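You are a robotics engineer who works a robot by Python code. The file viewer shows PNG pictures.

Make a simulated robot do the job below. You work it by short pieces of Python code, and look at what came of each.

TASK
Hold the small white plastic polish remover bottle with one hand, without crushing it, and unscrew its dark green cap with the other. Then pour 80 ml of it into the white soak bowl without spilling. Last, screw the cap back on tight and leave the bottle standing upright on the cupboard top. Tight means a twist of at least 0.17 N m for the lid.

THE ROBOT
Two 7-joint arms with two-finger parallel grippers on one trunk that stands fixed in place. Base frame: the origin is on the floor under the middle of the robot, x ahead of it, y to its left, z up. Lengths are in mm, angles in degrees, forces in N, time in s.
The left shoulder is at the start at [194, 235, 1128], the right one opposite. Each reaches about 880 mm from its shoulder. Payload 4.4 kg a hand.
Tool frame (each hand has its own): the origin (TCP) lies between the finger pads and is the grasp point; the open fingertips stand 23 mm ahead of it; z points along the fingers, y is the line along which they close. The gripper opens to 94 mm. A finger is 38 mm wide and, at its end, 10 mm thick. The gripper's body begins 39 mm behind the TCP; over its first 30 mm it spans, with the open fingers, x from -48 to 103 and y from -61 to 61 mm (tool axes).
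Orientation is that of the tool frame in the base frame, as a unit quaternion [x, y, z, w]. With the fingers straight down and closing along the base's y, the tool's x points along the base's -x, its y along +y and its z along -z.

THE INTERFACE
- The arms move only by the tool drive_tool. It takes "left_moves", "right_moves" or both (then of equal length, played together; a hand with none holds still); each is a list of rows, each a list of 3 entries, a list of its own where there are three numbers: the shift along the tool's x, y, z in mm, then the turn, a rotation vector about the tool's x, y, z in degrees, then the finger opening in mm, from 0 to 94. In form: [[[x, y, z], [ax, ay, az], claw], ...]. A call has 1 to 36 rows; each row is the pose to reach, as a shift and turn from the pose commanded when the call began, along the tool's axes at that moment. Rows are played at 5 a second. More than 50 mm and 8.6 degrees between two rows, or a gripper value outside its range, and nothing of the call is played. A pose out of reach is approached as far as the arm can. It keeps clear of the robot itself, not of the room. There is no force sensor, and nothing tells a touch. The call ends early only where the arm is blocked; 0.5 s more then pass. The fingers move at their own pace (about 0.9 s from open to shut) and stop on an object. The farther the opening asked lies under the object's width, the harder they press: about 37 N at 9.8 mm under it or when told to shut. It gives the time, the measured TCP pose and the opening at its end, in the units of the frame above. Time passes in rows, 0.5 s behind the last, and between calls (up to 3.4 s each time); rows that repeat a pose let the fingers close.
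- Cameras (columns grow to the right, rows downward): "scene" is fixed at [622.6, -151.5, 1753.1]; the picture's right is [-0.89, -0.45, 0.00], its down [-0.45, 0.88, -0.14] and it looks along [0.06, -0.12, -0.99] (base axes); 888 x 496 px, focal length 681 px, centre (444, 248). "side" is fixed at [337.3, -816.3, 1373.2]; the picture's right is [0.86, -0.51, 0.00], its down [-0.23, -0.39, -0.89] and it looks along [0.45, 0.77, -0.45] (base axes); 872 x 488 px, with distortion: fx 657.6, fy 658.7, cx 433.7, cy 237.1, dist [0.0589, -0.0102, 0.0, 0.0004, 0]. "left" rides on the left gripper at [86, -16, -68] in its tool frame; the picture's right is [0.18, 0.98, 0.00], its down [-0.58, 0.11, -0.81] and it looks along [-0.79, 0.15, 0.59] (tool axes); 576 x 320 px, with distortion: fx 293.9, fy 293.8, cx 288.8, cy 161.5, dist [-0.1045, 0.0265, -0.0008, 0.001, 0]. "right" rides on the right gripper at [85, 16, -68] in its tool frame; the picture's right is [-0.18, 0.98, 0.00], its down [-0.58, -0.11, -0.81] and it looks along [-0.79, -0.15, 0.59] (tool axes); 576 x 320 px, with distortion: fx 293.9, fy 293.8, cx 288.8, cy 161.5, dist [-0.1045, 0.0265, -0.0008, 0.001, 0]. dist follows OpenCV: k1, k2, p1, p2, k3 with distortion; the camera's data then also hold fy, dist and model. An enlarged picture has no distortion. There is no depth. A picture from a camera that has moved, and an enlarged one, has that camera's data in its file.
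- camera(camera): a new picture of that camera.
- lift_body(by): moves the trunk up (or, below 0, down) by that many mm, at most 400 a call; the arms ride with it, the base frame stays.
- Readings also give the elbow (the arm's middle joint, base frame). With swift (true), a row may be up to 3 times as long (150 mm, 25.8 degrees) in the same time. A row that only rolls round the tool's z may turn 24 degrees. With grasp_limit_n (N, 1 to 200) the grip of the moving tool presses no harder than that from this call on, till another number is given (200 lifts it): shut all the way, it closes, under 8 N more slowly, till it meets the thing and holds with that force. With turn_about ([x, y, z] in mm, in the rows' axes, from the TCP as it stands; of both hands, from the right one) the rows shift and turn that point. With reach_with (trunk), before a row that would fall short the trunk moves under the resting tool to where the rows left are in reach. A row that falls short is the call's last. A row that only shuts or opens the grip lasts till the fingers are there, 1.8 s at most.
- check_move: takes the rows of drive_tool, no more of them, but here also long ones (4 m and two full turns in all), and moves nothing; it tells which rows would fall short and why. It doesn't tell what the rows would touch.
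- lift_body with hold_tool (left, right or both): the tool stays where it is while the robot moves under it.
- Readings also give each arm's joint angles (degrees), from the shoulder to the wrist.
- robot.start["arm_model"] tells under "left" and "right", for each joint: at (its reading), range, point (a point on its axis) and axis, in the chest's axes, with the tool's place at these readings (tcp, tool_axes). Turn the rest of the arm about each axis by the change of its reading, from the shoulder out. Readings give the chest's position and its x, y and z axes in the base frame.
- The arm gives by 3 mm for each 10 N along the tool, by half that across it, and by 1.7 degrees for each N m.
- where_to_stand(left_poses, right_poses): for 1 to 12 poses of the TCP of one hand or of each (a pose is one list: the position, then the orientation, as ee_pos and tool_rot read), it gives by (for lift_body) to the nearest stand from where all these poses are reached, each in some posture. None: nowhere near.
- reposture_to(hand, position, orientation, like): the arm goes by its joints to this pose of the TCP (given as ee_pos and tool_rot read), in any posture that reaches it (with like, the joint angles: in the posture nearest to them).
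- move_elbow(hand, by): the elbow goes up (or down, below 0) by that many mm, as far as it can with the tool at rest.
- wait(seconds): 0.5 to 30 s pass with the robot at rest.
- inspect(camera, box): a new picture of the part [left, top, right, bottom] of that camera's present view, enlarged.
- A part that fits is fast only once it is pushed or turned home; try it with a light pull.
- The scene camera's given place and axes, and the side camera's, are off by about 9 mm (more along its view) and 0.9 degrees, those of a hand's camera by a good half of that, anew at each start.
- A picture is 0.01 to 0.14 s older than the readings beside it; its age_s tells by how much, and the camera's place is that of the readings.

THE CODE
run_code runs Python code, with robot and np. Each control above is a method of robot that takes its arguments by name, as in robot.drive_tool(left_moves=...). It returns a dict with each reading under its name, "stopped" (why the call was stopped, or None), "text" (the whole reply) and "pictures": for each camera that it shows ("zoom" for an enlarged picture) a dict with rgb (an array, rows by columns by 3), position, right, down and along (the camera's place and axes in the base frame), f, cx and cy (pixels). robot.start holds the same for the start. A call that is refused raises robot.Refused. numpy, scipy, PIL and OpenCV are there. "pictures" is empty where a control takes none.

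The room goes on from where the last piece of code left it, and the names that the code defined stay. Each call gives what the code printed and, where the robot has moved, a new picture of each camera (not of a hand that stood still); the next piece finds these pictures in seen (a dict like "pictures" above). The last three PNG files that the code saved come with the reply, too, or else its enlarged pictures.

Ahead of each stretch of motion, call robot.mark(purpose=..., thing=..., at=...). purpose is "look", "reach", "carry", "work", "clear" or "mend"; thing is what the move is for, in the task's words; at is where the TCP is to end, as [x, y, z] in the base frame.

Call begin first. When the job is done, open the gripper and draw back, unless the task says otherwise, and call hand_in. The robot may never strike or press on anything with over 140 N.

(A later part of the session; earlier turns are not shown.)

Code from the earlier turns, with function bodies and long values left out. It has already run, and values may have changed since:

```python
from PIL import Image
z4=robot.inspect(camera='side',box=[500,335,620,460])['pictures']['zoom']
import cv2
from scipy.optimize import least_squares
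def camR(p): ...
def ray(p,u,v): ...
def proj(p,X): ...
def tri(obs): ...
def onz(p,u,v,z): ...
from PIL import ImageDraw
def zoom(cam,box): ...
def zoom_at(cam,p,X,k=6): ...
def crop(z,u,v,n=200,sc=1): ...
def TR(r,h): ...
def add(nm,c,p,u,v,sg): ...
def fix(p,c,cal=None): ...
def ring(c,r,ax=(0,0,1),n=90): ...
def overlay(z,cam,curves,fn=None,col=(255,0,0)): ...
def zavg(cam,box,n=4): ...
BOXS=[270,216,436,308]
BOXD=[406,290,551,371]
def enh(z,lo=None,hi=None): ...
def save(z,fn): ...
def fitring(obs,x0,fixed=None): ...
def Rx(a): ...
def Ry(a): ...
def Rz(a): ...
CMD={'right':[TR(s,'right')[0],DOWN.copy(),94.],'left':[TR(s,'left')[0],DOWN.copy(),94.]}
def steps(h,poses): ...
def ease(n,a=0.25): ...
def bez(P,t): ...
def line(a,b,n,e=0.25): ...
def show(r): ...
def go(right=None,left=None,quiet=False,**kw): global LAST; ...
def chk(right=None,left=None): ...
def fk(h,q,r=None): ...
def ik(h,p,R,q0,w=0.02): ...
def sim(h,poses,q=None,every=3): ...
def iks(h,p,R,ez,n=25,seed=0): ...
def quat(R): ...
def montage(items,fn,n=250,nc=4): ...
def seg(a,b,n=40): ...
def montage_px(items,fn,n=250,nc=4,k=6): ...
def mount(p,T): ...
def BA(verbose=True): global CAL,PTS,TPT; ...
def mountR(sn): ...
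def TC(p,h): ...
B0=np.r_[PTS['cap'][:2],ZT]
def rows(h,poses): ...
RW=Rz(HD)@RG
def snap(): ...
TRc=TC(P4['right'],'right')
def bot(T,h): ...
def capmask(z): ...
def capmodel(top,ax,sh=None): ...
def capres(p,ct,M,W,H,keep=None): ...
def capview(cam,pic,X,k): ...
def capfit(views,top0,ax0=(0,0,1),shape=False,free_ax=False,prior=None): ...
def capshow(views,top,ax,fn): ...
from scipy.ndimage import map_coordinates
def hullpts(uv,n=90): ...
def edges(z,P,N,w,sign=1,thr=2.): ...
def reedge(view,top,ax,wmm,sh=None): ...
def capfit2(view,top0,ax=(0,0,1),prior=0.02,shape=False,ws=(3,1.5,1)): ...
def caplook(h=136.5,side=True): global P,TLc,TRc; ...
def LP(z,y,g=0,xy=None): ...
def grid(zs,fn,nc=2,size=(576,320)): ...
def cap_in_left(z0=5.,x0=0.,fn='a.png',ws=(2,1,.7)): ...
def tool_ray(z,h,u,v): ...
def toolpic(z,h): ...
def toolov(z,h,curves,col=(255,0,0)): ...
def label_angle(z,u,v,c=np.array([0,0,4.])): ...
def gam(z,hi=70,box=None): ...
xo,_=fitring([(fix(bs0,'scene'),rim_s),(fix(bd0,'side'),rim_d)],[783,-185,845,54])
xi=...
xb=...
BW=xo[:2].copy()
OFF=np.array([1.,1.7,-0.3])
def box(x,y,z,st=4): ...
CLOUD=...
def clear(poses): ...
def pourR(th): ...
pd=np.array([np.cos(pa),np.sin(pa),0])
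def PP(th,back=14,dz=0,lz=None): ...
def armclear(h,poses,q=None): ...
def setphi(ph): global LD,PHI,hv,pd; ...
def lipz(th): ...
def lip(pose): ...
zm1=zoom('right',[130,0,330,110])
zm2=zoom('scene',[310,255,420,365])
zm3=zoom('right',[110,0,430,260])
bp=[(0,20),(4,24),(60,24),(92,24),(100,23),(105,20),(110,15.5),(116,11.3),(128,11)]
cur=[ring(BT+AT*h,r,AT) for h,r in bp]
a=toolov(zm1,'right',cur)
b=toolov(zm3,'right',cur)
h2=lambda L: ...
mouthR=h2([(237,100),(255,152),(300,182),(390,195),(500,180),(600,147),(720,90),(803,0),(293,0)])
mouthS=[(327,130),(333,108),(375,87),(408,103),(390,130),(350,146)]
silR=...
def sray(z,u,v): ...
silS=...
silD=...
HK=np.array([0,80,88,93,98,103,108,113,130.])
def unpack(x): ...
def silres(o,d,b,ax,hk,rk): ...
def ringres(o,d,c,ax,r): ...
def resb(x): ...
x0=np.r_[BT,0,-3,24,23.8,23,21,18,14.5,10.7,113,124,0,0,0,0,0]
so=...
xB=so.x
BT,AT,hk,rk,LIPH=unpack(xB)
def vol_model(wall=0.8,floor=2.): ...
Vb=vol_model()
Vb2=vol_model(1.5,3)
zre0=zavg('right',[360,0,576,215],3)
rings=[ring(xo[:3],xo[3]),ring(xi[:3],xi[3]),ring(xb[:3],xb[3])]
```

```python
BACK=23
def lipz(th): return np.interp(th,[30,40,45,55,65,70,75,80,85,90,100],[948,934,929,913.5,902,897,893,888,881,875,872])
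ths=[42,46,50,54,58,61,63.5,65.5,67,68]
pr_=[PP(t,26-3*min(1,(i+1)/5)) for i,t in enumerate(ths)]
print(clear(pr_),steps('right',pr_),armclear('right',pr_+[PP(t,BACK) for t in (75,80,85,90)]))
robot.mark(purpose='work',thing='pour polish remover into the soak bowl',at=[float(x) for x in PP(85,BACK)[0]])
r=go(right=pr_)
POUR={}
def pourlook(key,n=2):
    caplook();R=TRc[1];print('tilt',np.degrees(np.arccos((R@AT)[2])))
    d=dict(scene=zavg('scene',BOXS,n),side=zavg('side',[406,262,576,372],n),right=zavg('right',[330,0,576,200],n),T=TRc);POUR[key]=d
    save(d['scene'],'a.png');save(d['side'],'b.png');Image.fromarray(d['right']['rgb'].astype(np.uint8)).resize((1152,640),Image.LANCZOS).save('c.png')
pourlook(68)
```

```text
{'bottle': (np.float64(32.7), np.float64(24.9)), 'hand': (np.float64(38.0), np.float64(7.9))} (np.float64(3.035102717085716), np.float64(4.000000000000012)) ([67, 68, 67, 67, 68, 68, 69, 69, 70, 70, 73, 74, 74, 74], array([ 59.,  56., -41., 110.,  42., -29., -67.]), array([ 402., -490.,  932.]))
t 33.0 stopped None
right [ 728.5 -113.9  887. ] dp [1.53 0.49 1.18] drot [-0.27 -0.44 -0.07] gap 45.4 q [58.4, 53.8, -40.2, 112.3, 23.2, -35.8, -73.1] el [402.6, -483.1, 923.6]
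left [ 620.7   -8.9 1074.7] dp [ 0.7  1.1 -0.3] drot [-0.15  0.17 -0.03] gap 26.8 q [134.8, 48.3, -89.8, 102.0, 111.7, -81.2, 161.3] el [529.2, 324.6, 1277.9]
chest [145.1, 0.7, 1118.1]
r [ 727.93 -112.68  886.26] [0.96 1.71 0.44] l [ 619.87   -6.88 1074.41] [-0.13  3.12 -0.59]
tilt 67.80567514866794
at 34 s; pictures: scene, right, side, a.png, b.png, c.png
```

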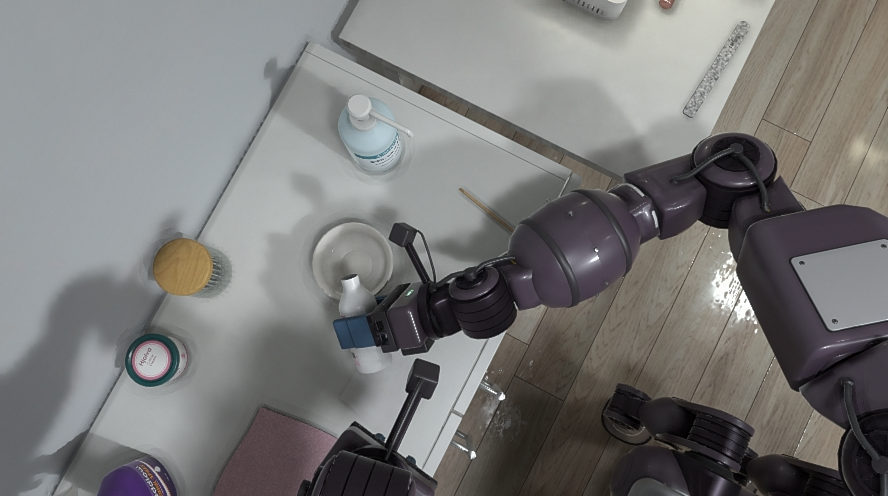

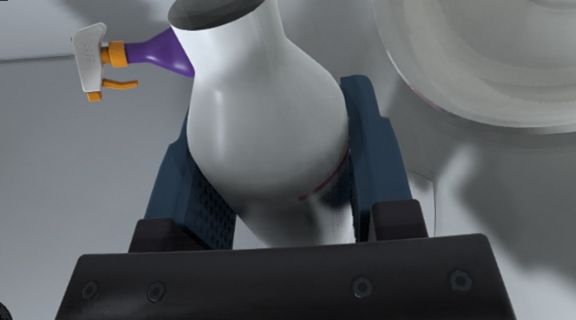

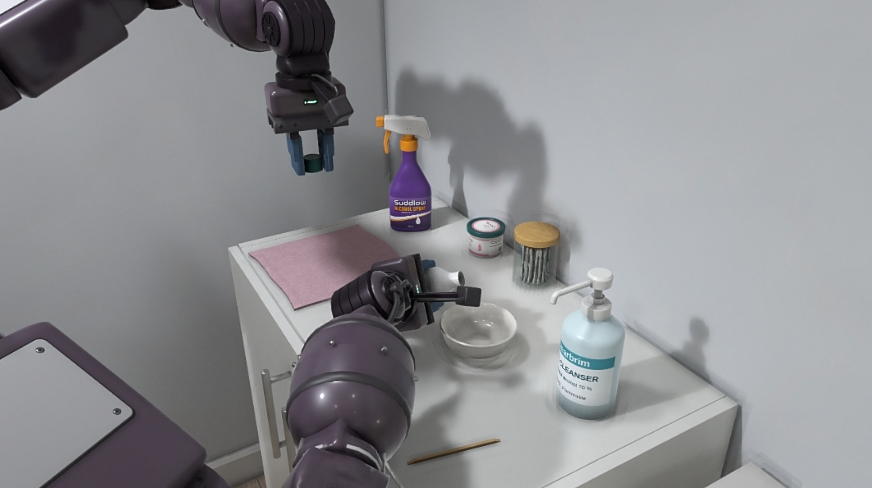

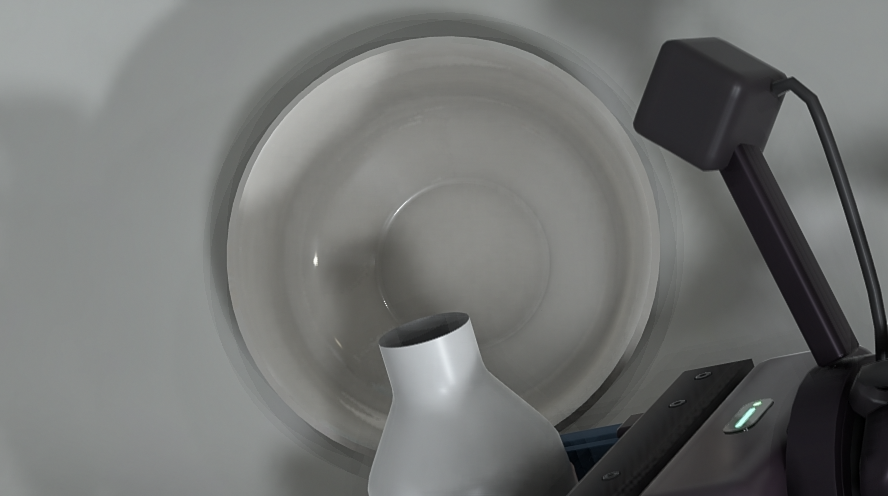

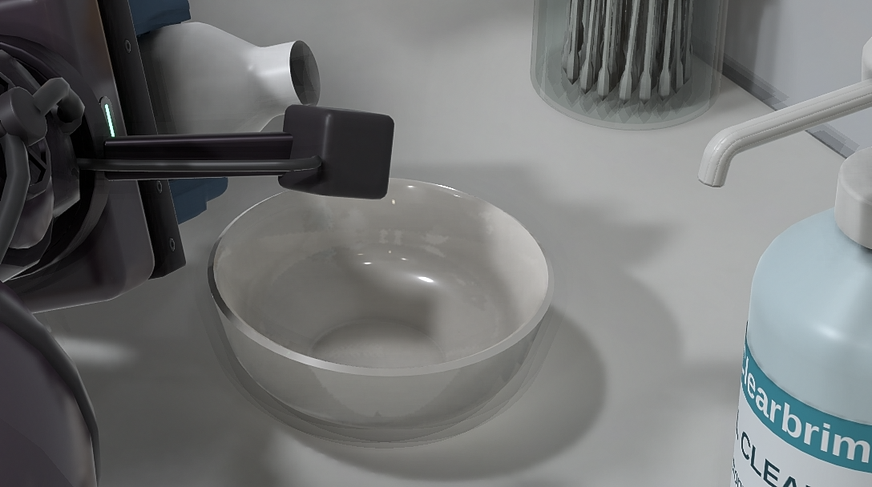

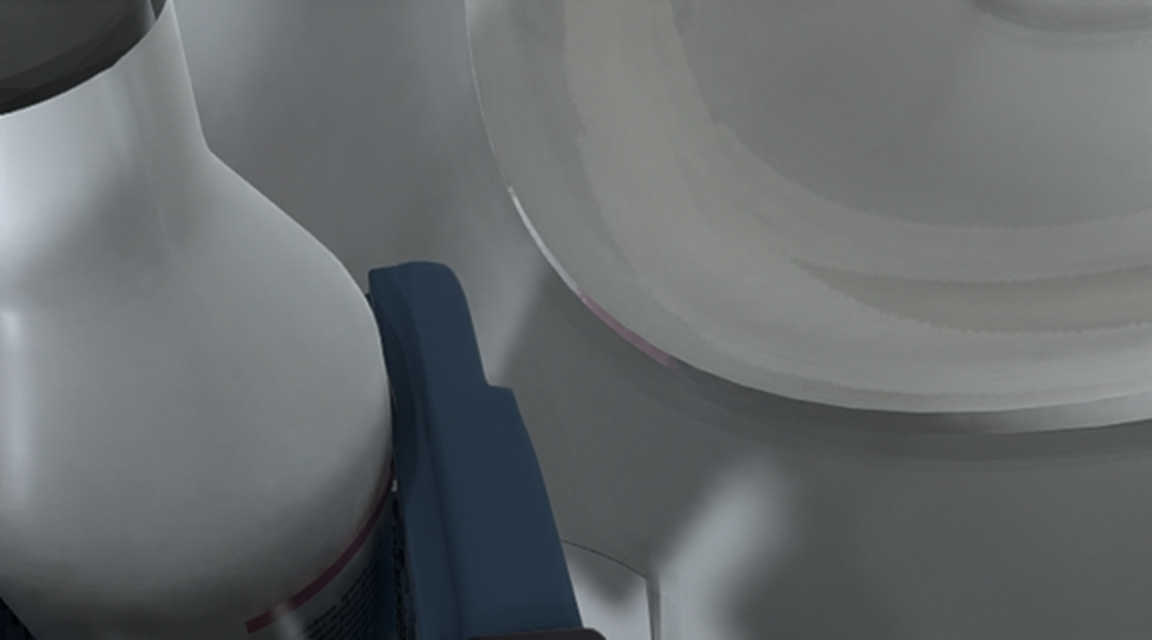

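```python
d=POUR[68];X,e=tri([(fix(d['scene'],'scene'),708,103),(fix(d['side'],'side'),336,151)]);print(X,e,'in tool',TRc[1].T@(X-TRc[0]))
ct=TRc[1].T@(X-TRc[0])
for t in (78,85,90):
    p=PP(t,BACK);Y=p[0]+OFF+p[1]@ct;print(t,Y,np.linalg.norm(Y[:2]-BW),clear([p]))
pr_=[PP(t,BACK) for t in [69,70.5,72,73.2,74.4,75.4,76.3,77.2,78]]
r=go(right=pr_)
zq=zoom('side',[406,262,576,372])
pourlook(78)
grid([zq,POUR[78]['right']],'c.png')
```

```text
[ 730.9  -230.49  934.13] [0.14 0.14] in tool [ 97.02  18.8  -80.07]
78 [ 734.88 -234.65  918.84] 77.91048867421357 {'bottle': (np.float64(51.8), np.float64(26.8)), 'hand': (np.float64(41.2), np.float64(8.1))}
85 [ 737.06 -237.08  905.54] 78.41965511273148 {'bottle': (np.float64(57.0), np.float64(22.7)), 'hand': (np.float64(41.4), np.float64(9.9))}
90 [ 738.4  -238.56  896.23] 78.79646339513418 {'bottle': (np.float64(61.4), np.float64(20.1)), 'hand': (np.float64(41.7), np.float64(12.6))}
t 36.1 stopped None
right [ 726.  -112.8  887.7] dp [-0.03  0.55 -0.04] drot [ 0.08  0.05 -0.16] gap 45.4 q [58.6, 54.4, -39.8, 111.5, 31.3, -33.5, -69.8] el [403.1, -480.8, 921.3]
left [ 620.8   -8.9 1074.5] dp [ 0.8  1.1 -0.5] drot [-0.15  0.17 -0.03] gap 26.8 q [134.8, 48.3, -89.8, 102.0, 111.7, -81.2, 161.3] el [529.2, 324.6, 1277.9]
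chest [145.2, 0.7, 1118.0]
r [ 726.43 -112.59  887.06] [ 0.39  0.76 -0.68] l [ 619.78   -6.88 1074.41] [-0.22  3.12 -0.59]
tilt 77.84234510764276
at 37 s; pictures: scene, right, side, a.png, b.png, c.png
```

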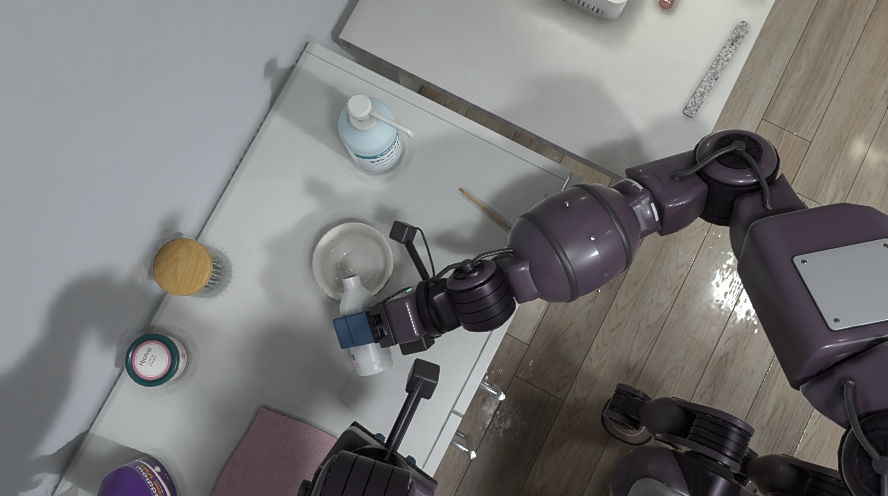

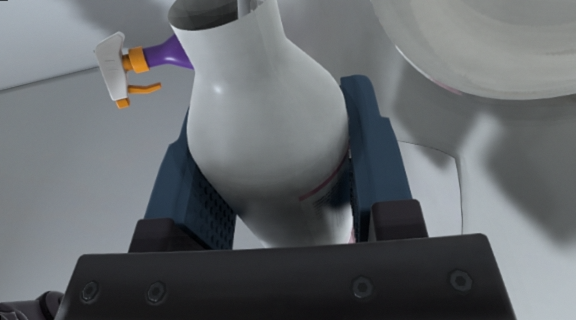

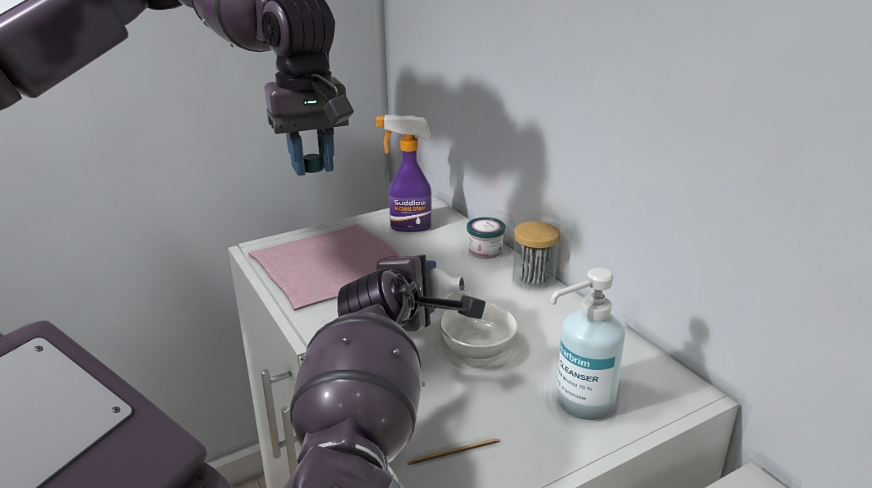

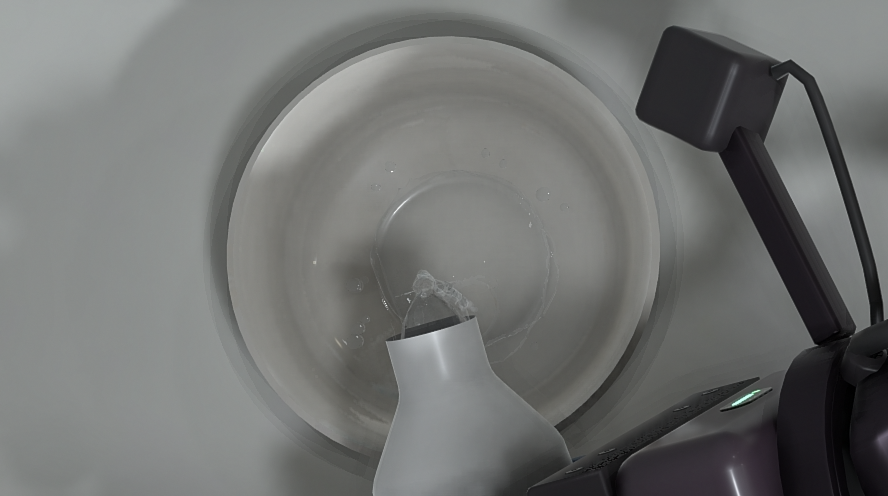

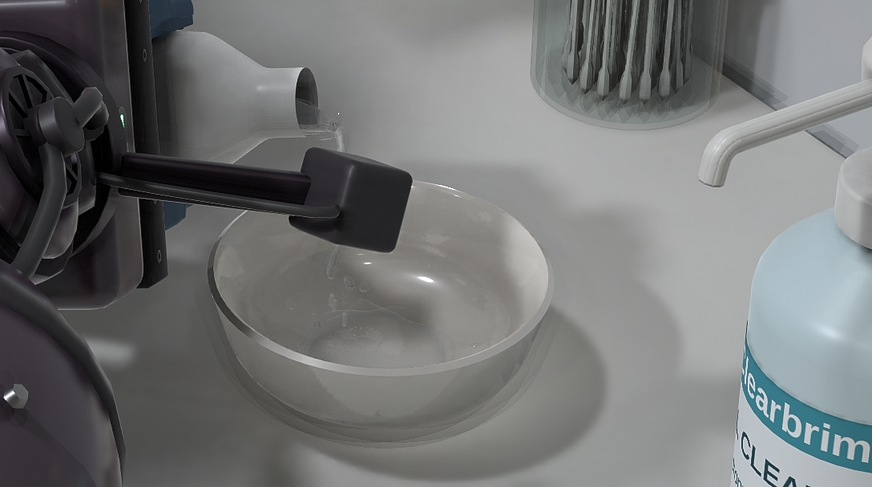

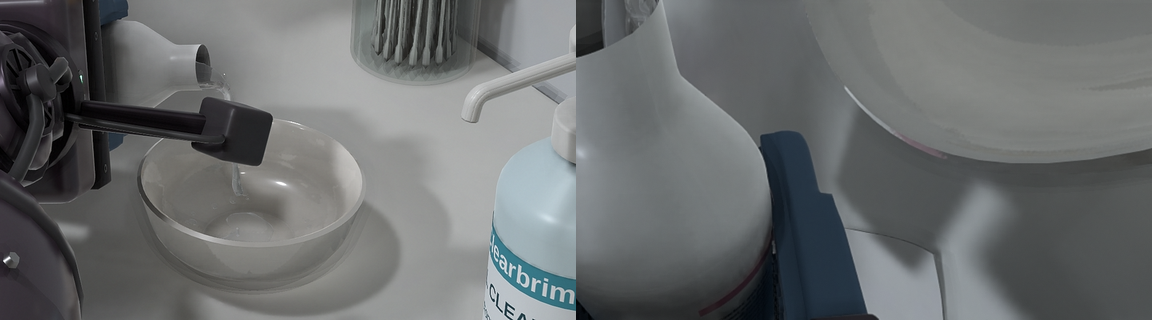

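```python
r0=robot.camera(camera='scene');print(r0['text'][:200])
BS2=[305,220,402,303];BD2=[432,296,526,362]
def encrop(z,box,size,sig=25,gain=4):
    a=z['rgb'].astype(np.float32);g=a.mean(2);hp=g-cv2.GaussianBlur(g,(0,0),sig)
    im=np.clip(128+gain*hp,0,255)[box[1]:box[3],box[0]:box[2]]
    return Image.fromarray(im.astype(np.uint8)).resize(size,Image.BICUBIC).convert('RGB')
zs=zoom('scene',BOXS);zd=zoom('side',BOXD)
save(zs,'a.png');save(zd,'b.png')
M=Image.new('RGB',(1400,700));M.paste(encrop(zs,(220,25,670,475),(700,700)),(0,0));M.paste(encrop(zd,(200,0,680,480),(700,700)),(700,0));M.save('c.png')
r0=robot.camera(camera='scene');print(r0['text'][:200])
```

```text
taken
taken
at 42 s; pictures: a.png, b.png, c.png
```

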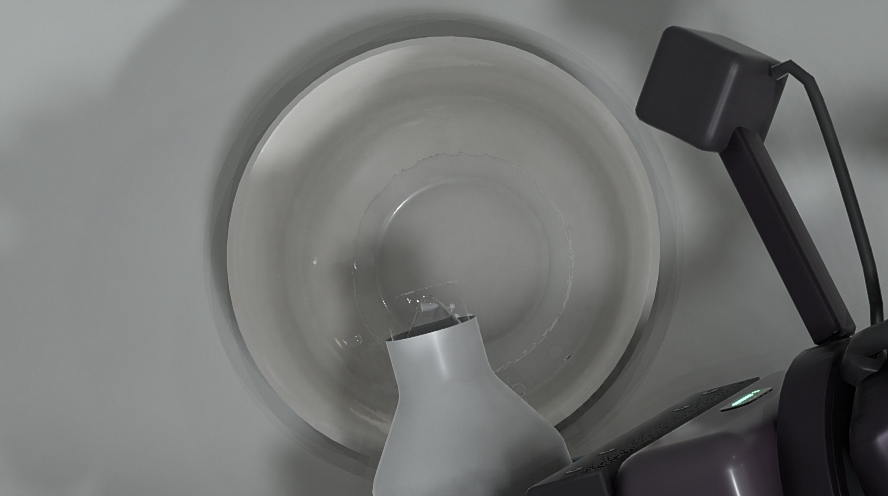

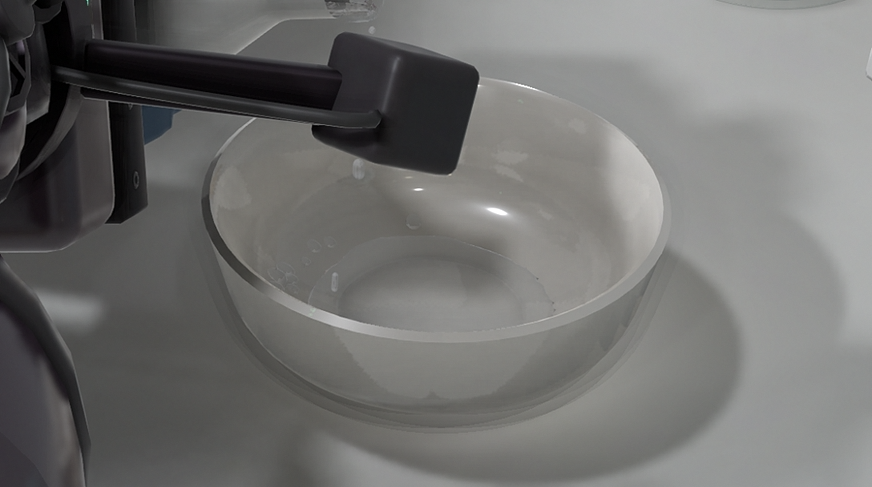

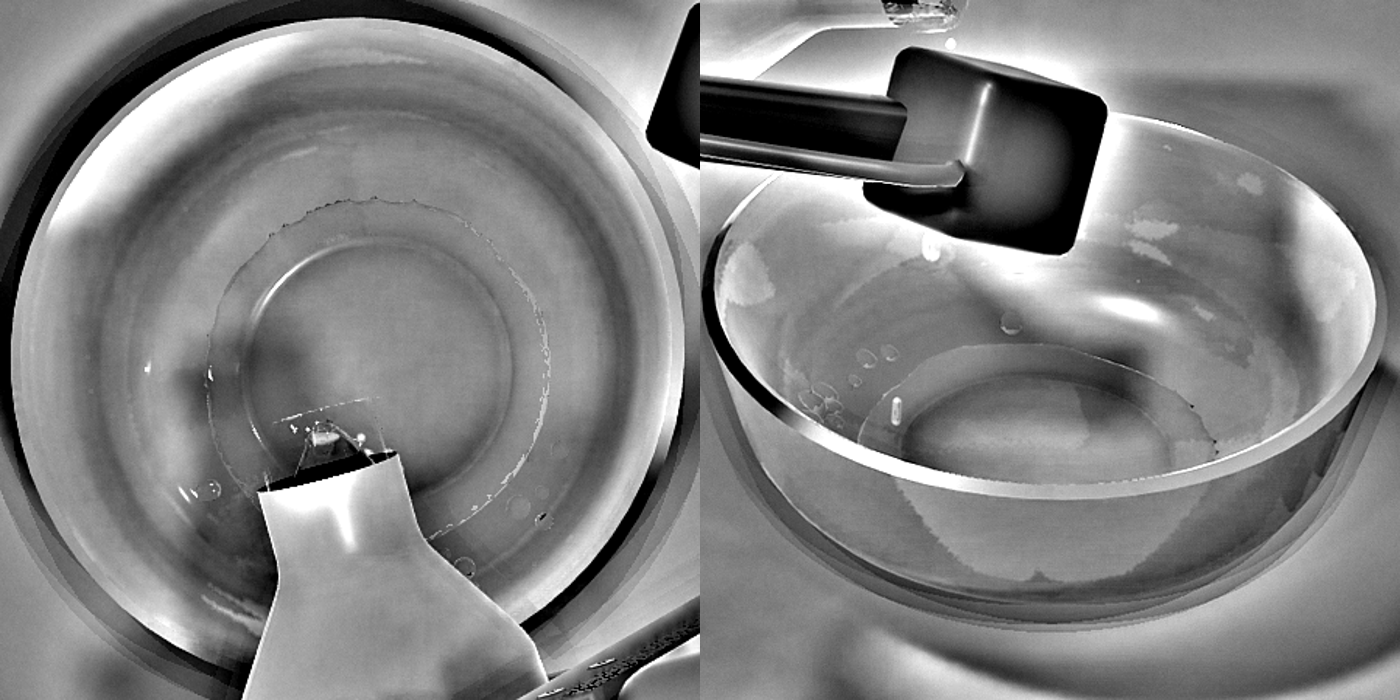

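```python
def edgemap(z):
    g=z['rgb'].astype(np.float32).mean(2);g1=cv2.GaussianBlur(g,(0,0),0.9)
    gx=cv2.Sobel(g1,cv2.CV_32F,1,0,ksize=3)/8;gy=cv2.Sobel(g1,cv2.CV_32F,0,1,ksize=3)/8
    gx-=cv2.GaussianBlur(gx,(0,0),4);gy-=cv2.GaussianBlur(gy,(0,0),4)
    return cv2.GaussianBlur(np.minimum(np.hypot(gx,gy),1.5),(0,0),0.8)
BC=np.array([785.15,-175.1])
def ringscore(z,cam,zs_,rs_,az):
    E=edgemap(z);p=fix(z,cam);a=np.radians(az);S=np.zeros((len(zs_),len(rs_)))
    for i,zz in enumerate(zs_):
        X=np.stack([BC[0]+np.outer(rs_,np.cos(a)),BC[1]+np.outer(rs_,np.sin(a)),np.full((len(rs_),len(a)),zz)],-1).reshape(-1,3)
        uv=proj(p,X);S[i]=map_coordinates(E,[uv[:,1],uv[:,0]],order=1).reshape(len(rs_),-1).mean(1)
    return S
def level(zs,zd,zr=(806,830),rr=(24,50),fn='c.png',azd=np.arange(-35,145,1.),azs=np.arange(-160,80,1.)):
    Z=np.arange(*zr,0.1);Rr=np.arange(*rr,0.1)
    A=ringscore(zs,'scene',Z,Rr,azs);B=ringscore(zd,'side',Z,Rr,azd)
    S=A/A.std()+B/B.std();i,j=np.unravel_index(S.argmax(),S.shape)
    ia,ja=np.unravel_index(A.argmax(),A.shape);ib,jb=np.unravel_index(B.argmax(),B.shape)
    print('joint z,r',round(Z[i],2),round(Rr[j],2),'scene only',round(Z[ia],2),round(Rr[ja],2),'side only',round(Z[ib],2),round(Rr[jb],2))
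    c=ring(np.r_[BC,Z[i]],Rr[j],n=48)
    M=Image.new('RGB',(1400,700))
    for k,(z,cam,bx) in enumerate(((zs,'scene',(220,25,670,475)),(zd,'side',(200,0,680,480)))):
        im=encrop(z,bx,(700,700));d=ImageDraw.Draw(im);sc=700/(bx[2]-bx[0])
        for u,v in (proj(fix(z,cam),c)+.5-bx[:2])*sc-.5: d.ellipse((u-1,v-1,u+1,v+1),fill=(255,0,0))
        M.paste(im,(700*k,0))
    M.save(fn);return Z[i],Rr[j]
print(level(zs,zd,rr=(25,40)))
print(fitring([(fix(zs,'scene'),[(354,262),(574,255),(455,153),(400,173),(520,172),(555,205),(560,310),(520,360)]),(fix(zd,'side'),[(410,235),(360,248),(320,282),(470,245),(520,268),(553,305)])],[785,-175,809,29]))
```

```text
joint z,r 810.0 29.0 scene only 809.6 29.0 side only 810.0 29.0
(np.float64(810.0000000000009), np.float64(29.000000000000057))
(array([ 784.69, -175.08,  810.28,   28.97]), np.float64(3.8397136485060916))
at 42 s; pictures: c.png
```

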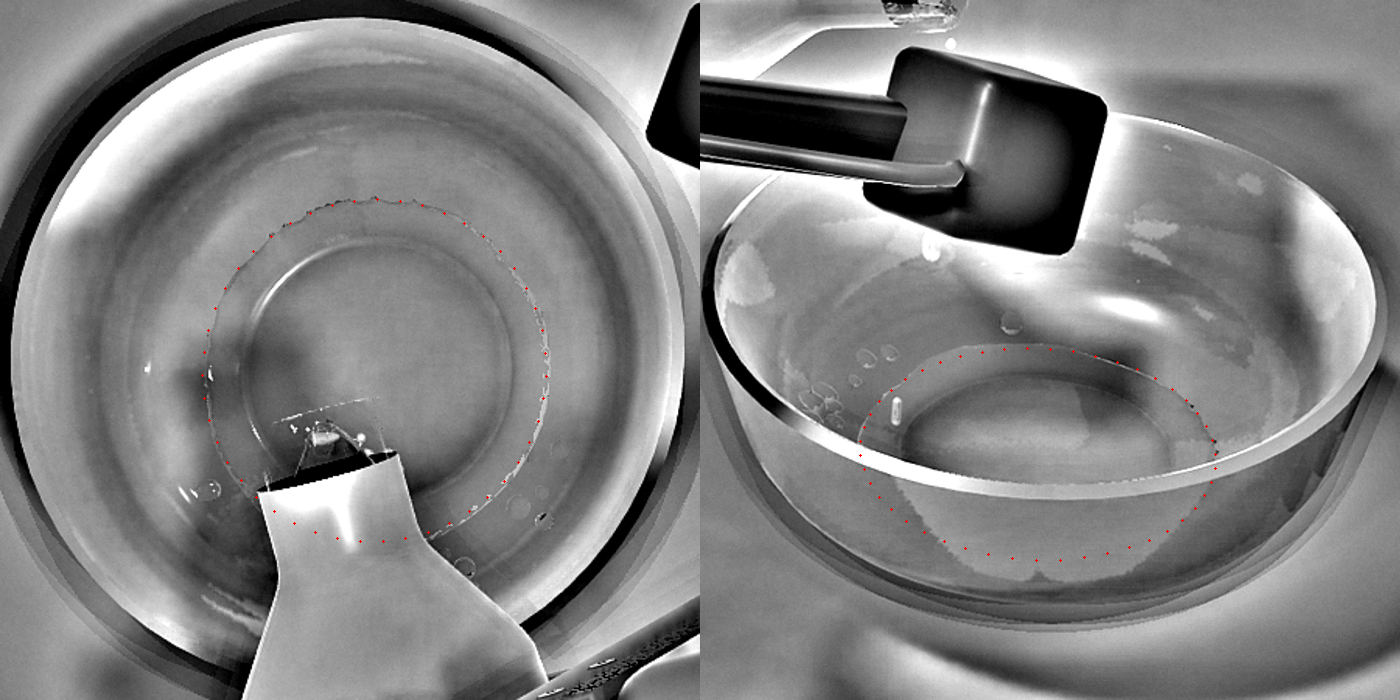

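```python
LEV=[(806.5,22.9),(810.1,29.0)]
zs_=zoom('scene',BOXS);zd_=zoom('side',BOXD);print('before',level(zs_,zd_,rr=(25,40)))
pr_=[PP(t,BACK+ (t-78)/6*1.5) for t in np.arange(78.5,84.01,0.5)]
print(clear(pr_))
r=go(right=pr_)
zq=zoom('side',[406,262,576,372]);save(zq,'a.png')
```

```text
joint z,r 812.1 30.1 scene only 812.9 30.1 side only 828.8 34.7
before (np.float64(812.1000000000014), np.float64(30.100000000000072))
{'bottle': (np.float64(52.3), np.float64(23.7)), 'hand': (np.float64(41.3), np.float64(8.3))}
t 50.4 stopped None
right [ 723.8 -112.4  887. ] dp [-1.28 -0.11  0.25] drot [-0.17 -0.11  0.18] gap 45.4 q [58.9, 55.1, -40.0, 110.9, 36.3, -31.3, -68.6] el [404.5, -487.9, 926.2]
left [ 620.8   -8.9 1074.6] dp [ 0.8  1.1 -0.4] drot [-0.15  0.17 -0.03] gap 26.8 q [134.8, 48.3, -89.7, 102.0, 111.7, -81.2, 161.3] el [529.2, 324.6, 1277.9]
chest [145.1, 0.7, 1118.1]
at 50 s; pictures: scene, right, side, c.png, a.png
```

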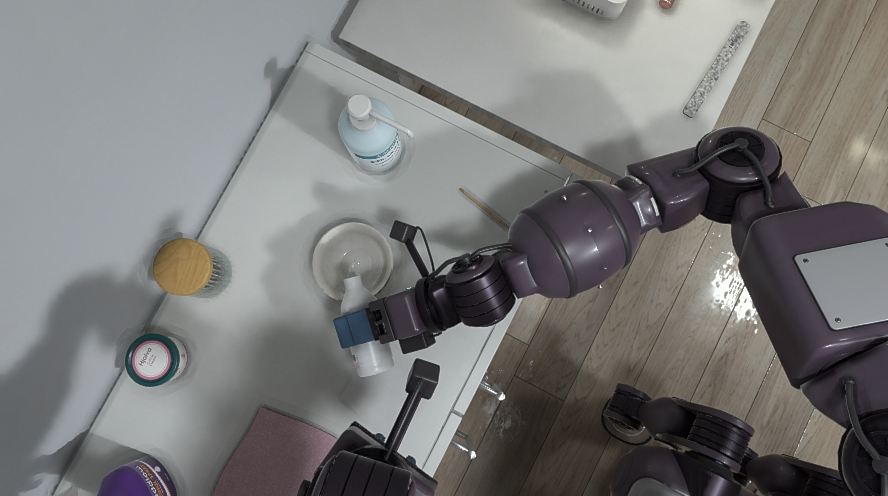

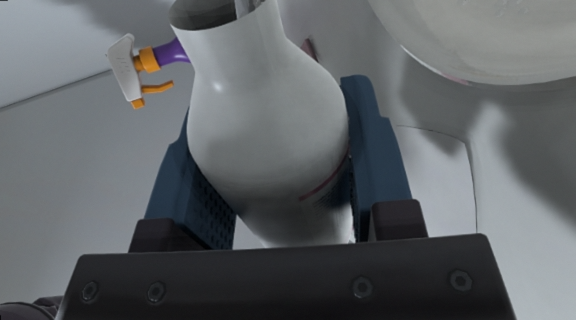

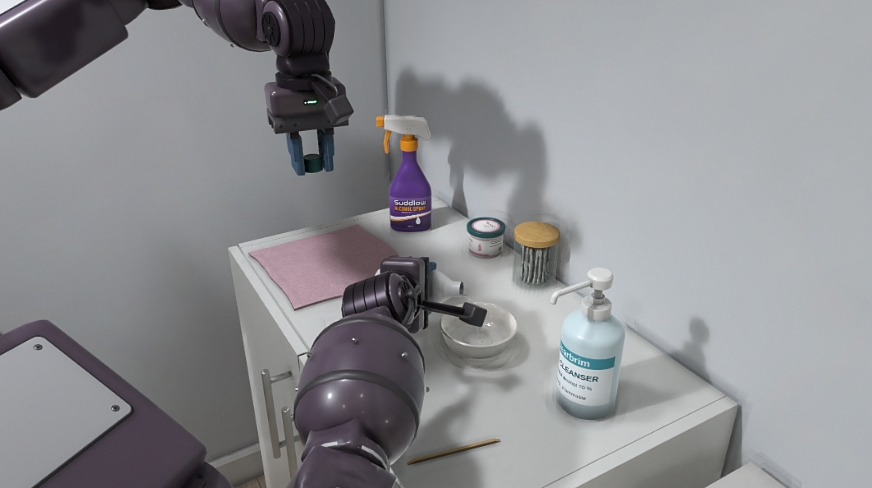

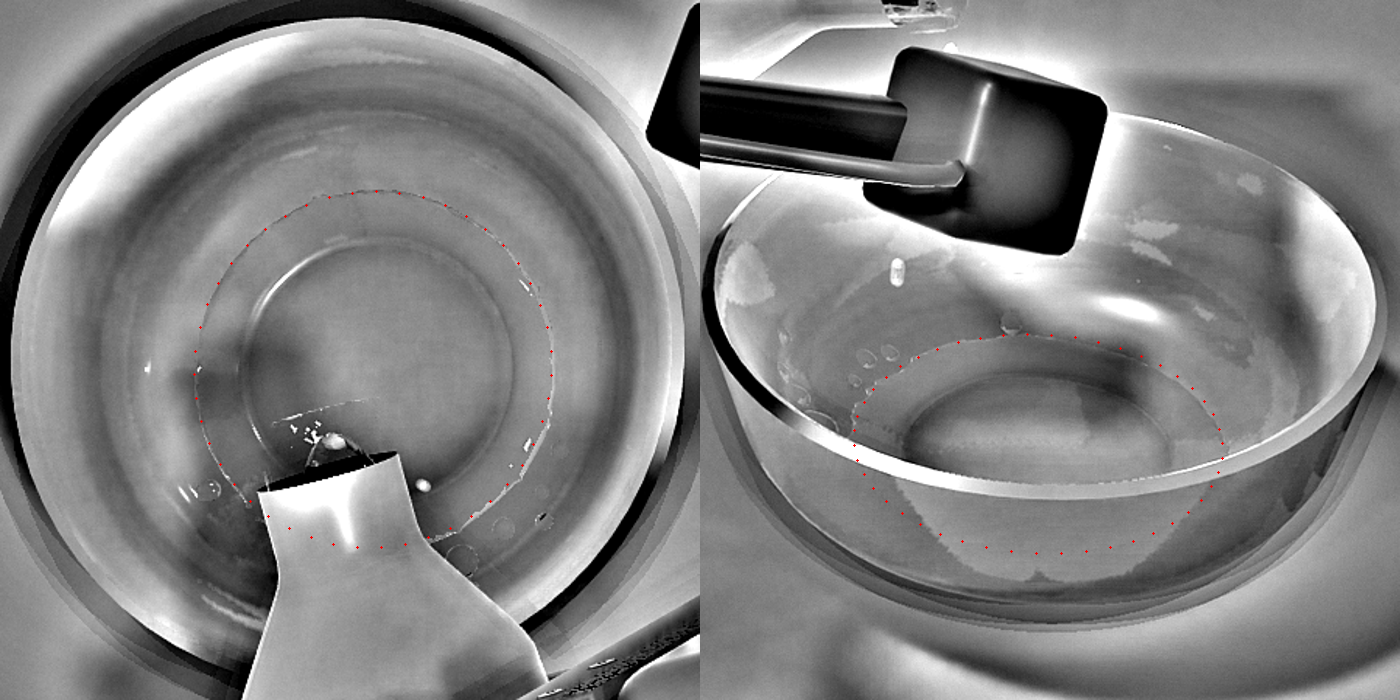

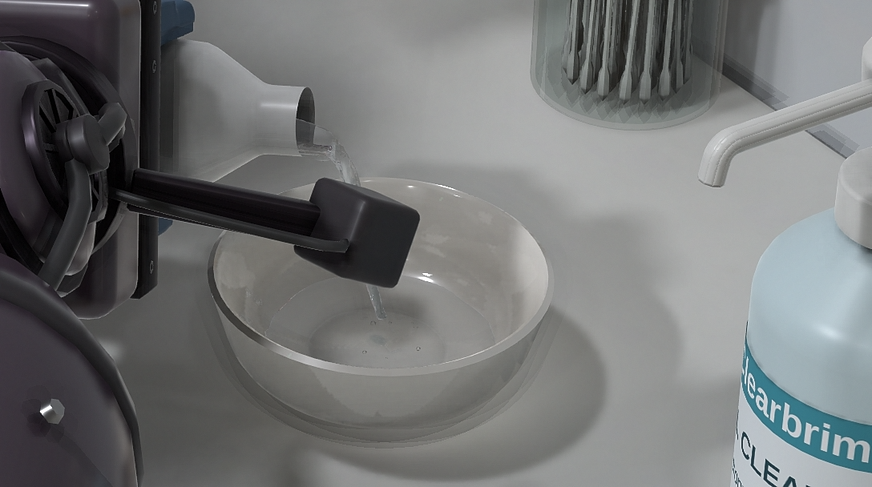

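```python
zs2_=zoom('scene',BOXS);zd2_=zoom('side',BOXD)
print(level(zs2_,zd2_,zr=(812,826),rr=(33,48)))
pic=robot.camera(camera='right')['pictures']['right'];T=TC(pic,'right');print('tilt',np.degrees(np.arccos((T[1]@AT)[2])))
save(zd2_,'b.png')
```

```text
joint z,r 816.9 42.5 scene only 820.1 42.1 side only 816.4 42.8
(np.float64(816.9000000000011), np.float64(42.500000000000135))
tilt 83.57307961994239
at 56 s; pictures: c.png, b.png
```

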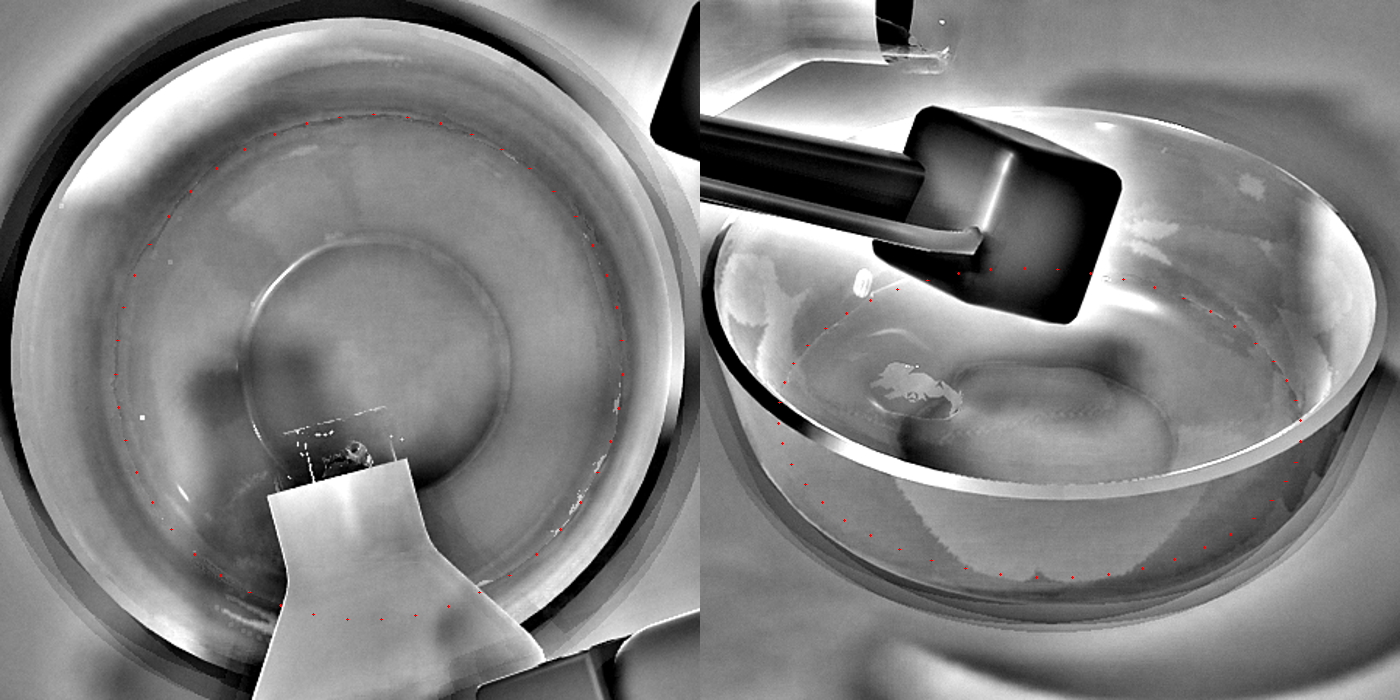

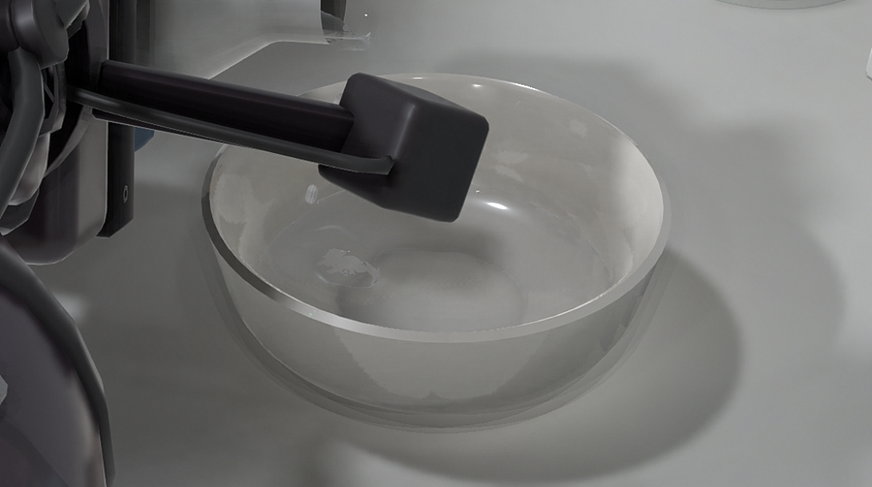

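```python
LEV+=[(817.0,42.4)]
def PQ(t):
    return PP(t,np.interp(t,[84,87,92],[24.5,19,17]),lz=np.interp(t,[84,86,89,92],[882.4,884,882,878]))
pr_=[PQ(t) for t in np.arange(84.5,89.01,0.5)]
print(clear(pr_+[PQ(90),PQ(91),PQ(92)]))
r=go(right=pr_)
```

```text
{'bottle': (np.float64(57.8), np.float64(23.8)), 'hand': (np.float64(42.5), np.float64(9.1))}
t 61.4 stopped None
right [ 730.3 -118.   890.1] dp [ 0.61 -0.58 -1.73] drot [-0.26  0.03  0.15] gap 45.4 q [60.0, 56.6, -40.5, 109.7, 42.3, -29.0, -67.9] el [403.9, -492.2, 937.7]
left [ 620.1  -10.1 1072.9] dp [ 0.1 -0.1 -2.1] drot [-0.08  0.09 -0.03] gap 26.8 q [134.8, 48.3, -89.7, 102.0, 111.7, -81.2, 161.3] el [529.2, 324.6, 1277.9]
chest [145.2, 0.6, 1118.1]
at 61 s; pictures: scene, right, side
```

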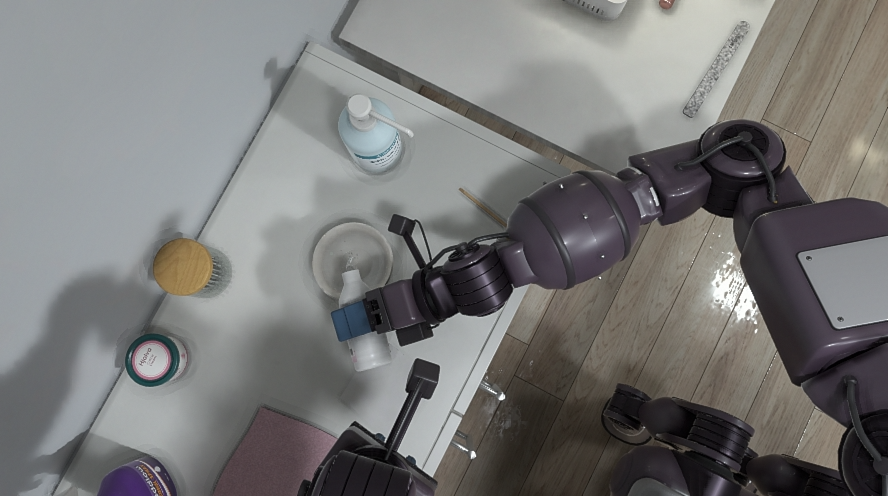

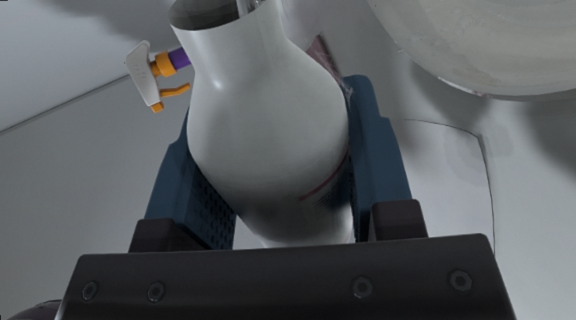

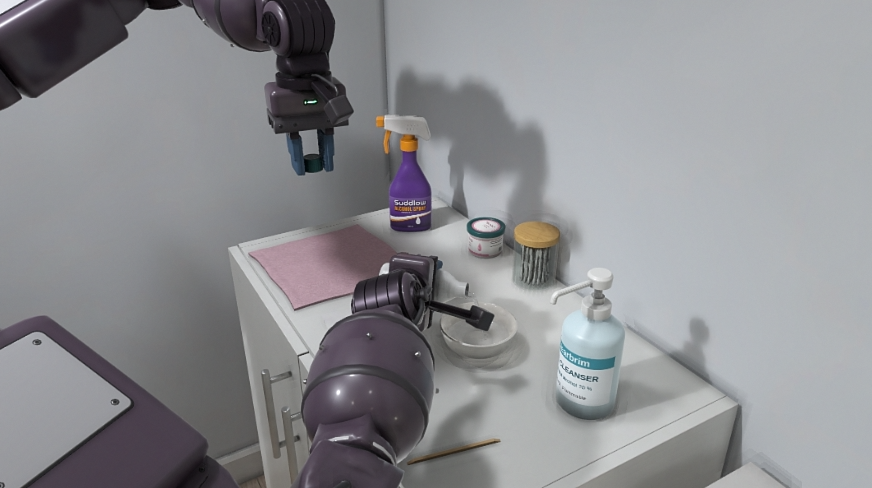

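```python
zs3_=zoom('scene',BOXS);zd3_=zoom('side',BOXD)
print(level(zs3_,zd3_,zr=(816,830),rr=(42,51)))
pic=robot.camera(camera='right')['pictures']['right'];T=TC(pic,'right');print('tilt',np.degrees(np.arccos((T[1]@AT)[2])))
save(zd3_,'b.png');save(zs3_,'a.png')
```

```text
joint z,r 818.7 50.9 scene only 819.0 50.9 side only 816.6 50.5
(np.float64(818.7000000000006), np.float64(50.90000000000013))
tilt 88.7606239991761
at 67 s; pictures: c.png, b.png, a.png
```

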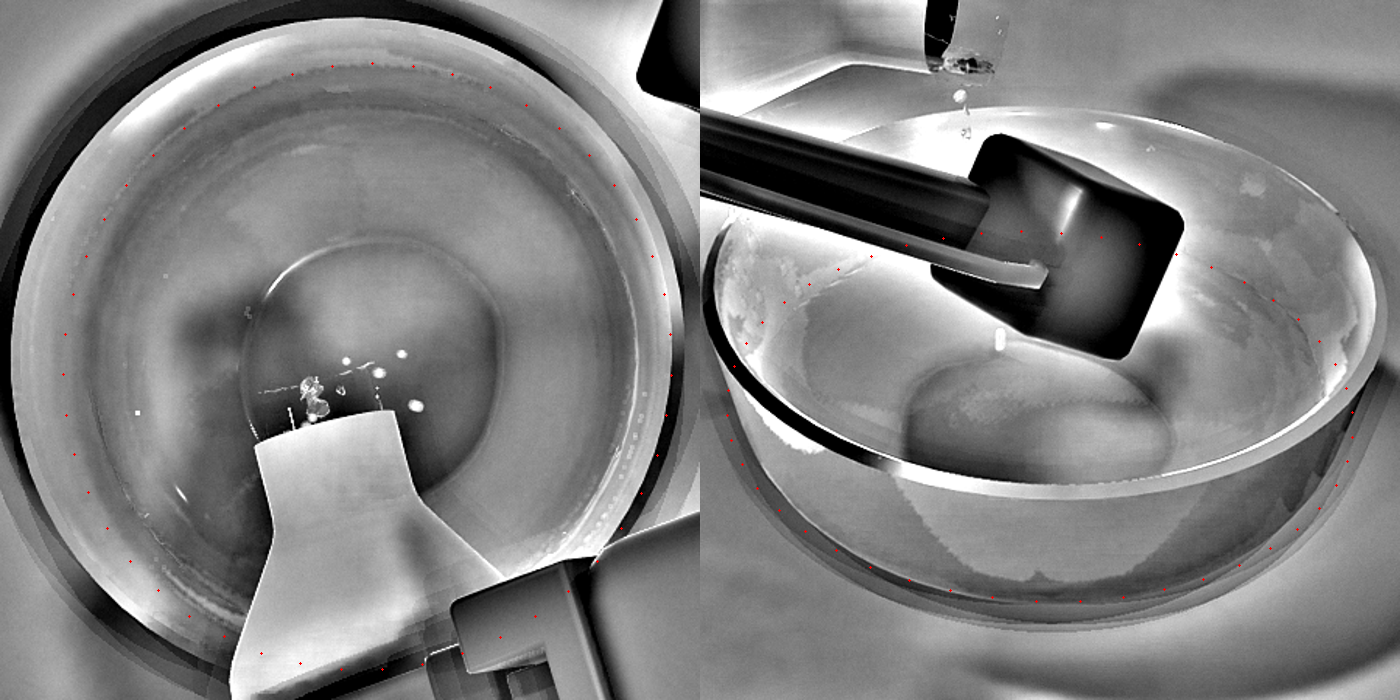

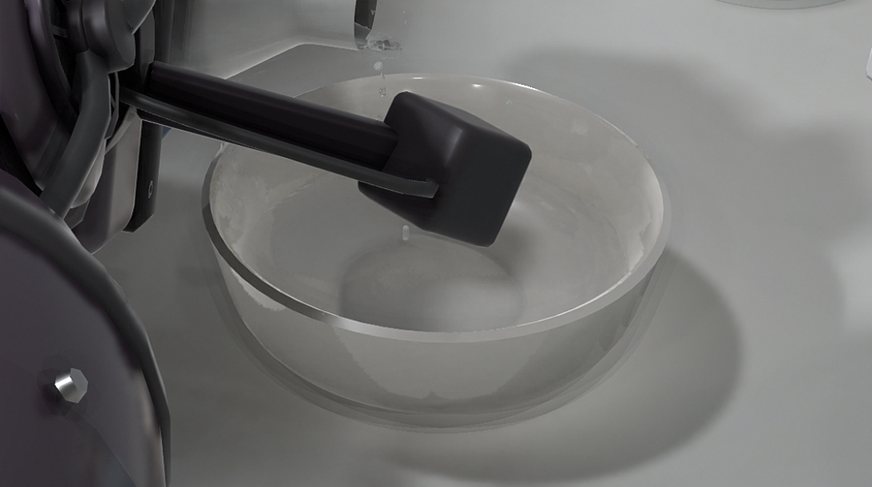

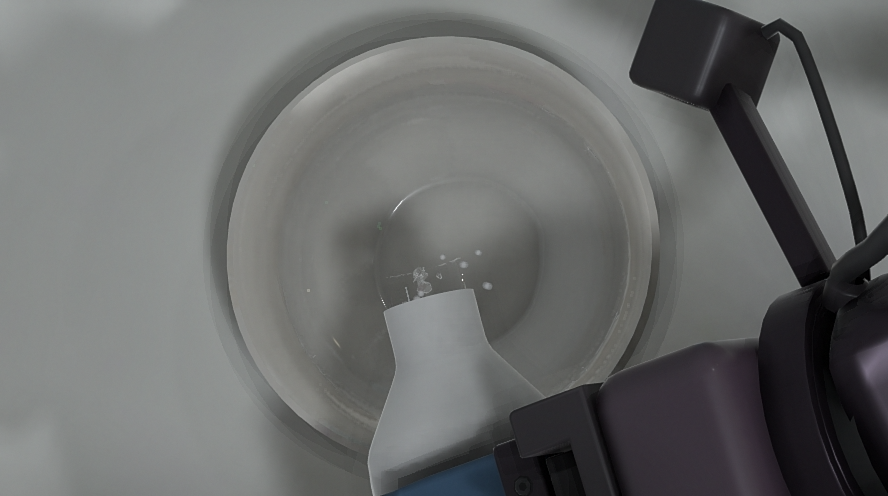

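```python
zs4_=zavg('scene',BOXS,5);zd4_=zavg('side',BOXD,5)
def chroma(z,sg=1.5):
    a=cv2.GaussianBlur(z['rgb'].astype(np.float32),(0,0),sg);return (a[...,2]-a[...,1])/(a[...,1]+10)
def chimg(z,box,size):
    c=chroma(z)[box[1]:box[3],box[0]:box[2]];h,w=c.shape;m=c[h//4:3*h//4,w//8:7*w//8];lo,hi=np.percentile(m,[3,90])
    return Image.fromarray(np.clip((c-lo)/(hi-lo)*220+20,0,255).astype(np.uint8)).resize(size,Image.BICUBIC).convert('RGB')
def view4(zs,zd,fn,curves=None):
    M=Image.new('RGB',(1400,1200))
    for k,(z,cam,bx,sz) in enumerate(((zs,'scene',(220,25,670,475),(700,700)),(zd,'side',(195,40,685,390),(700,500)))):
        for j,im in enumerate((encrop(z,bx,sz,gain=6),chimg(z,bx,sz))):
            d=ImageDraw.Draw(im);sc=700/(bx[2]-bx[0])
            for c in curves or []:
                for u,v in (proj(fix(z,cam),c)+.5-bx[:2])*sc-.5: d.ellipse((u-1,v-1,u+1,v+1),fill=(255,0,0))
            M.paste(im,(700*j,700*k))
    M.save(fn)
view4(zs4_,zd4_,'a.png')
```

```text
at 69 s; pictures: a.png
```

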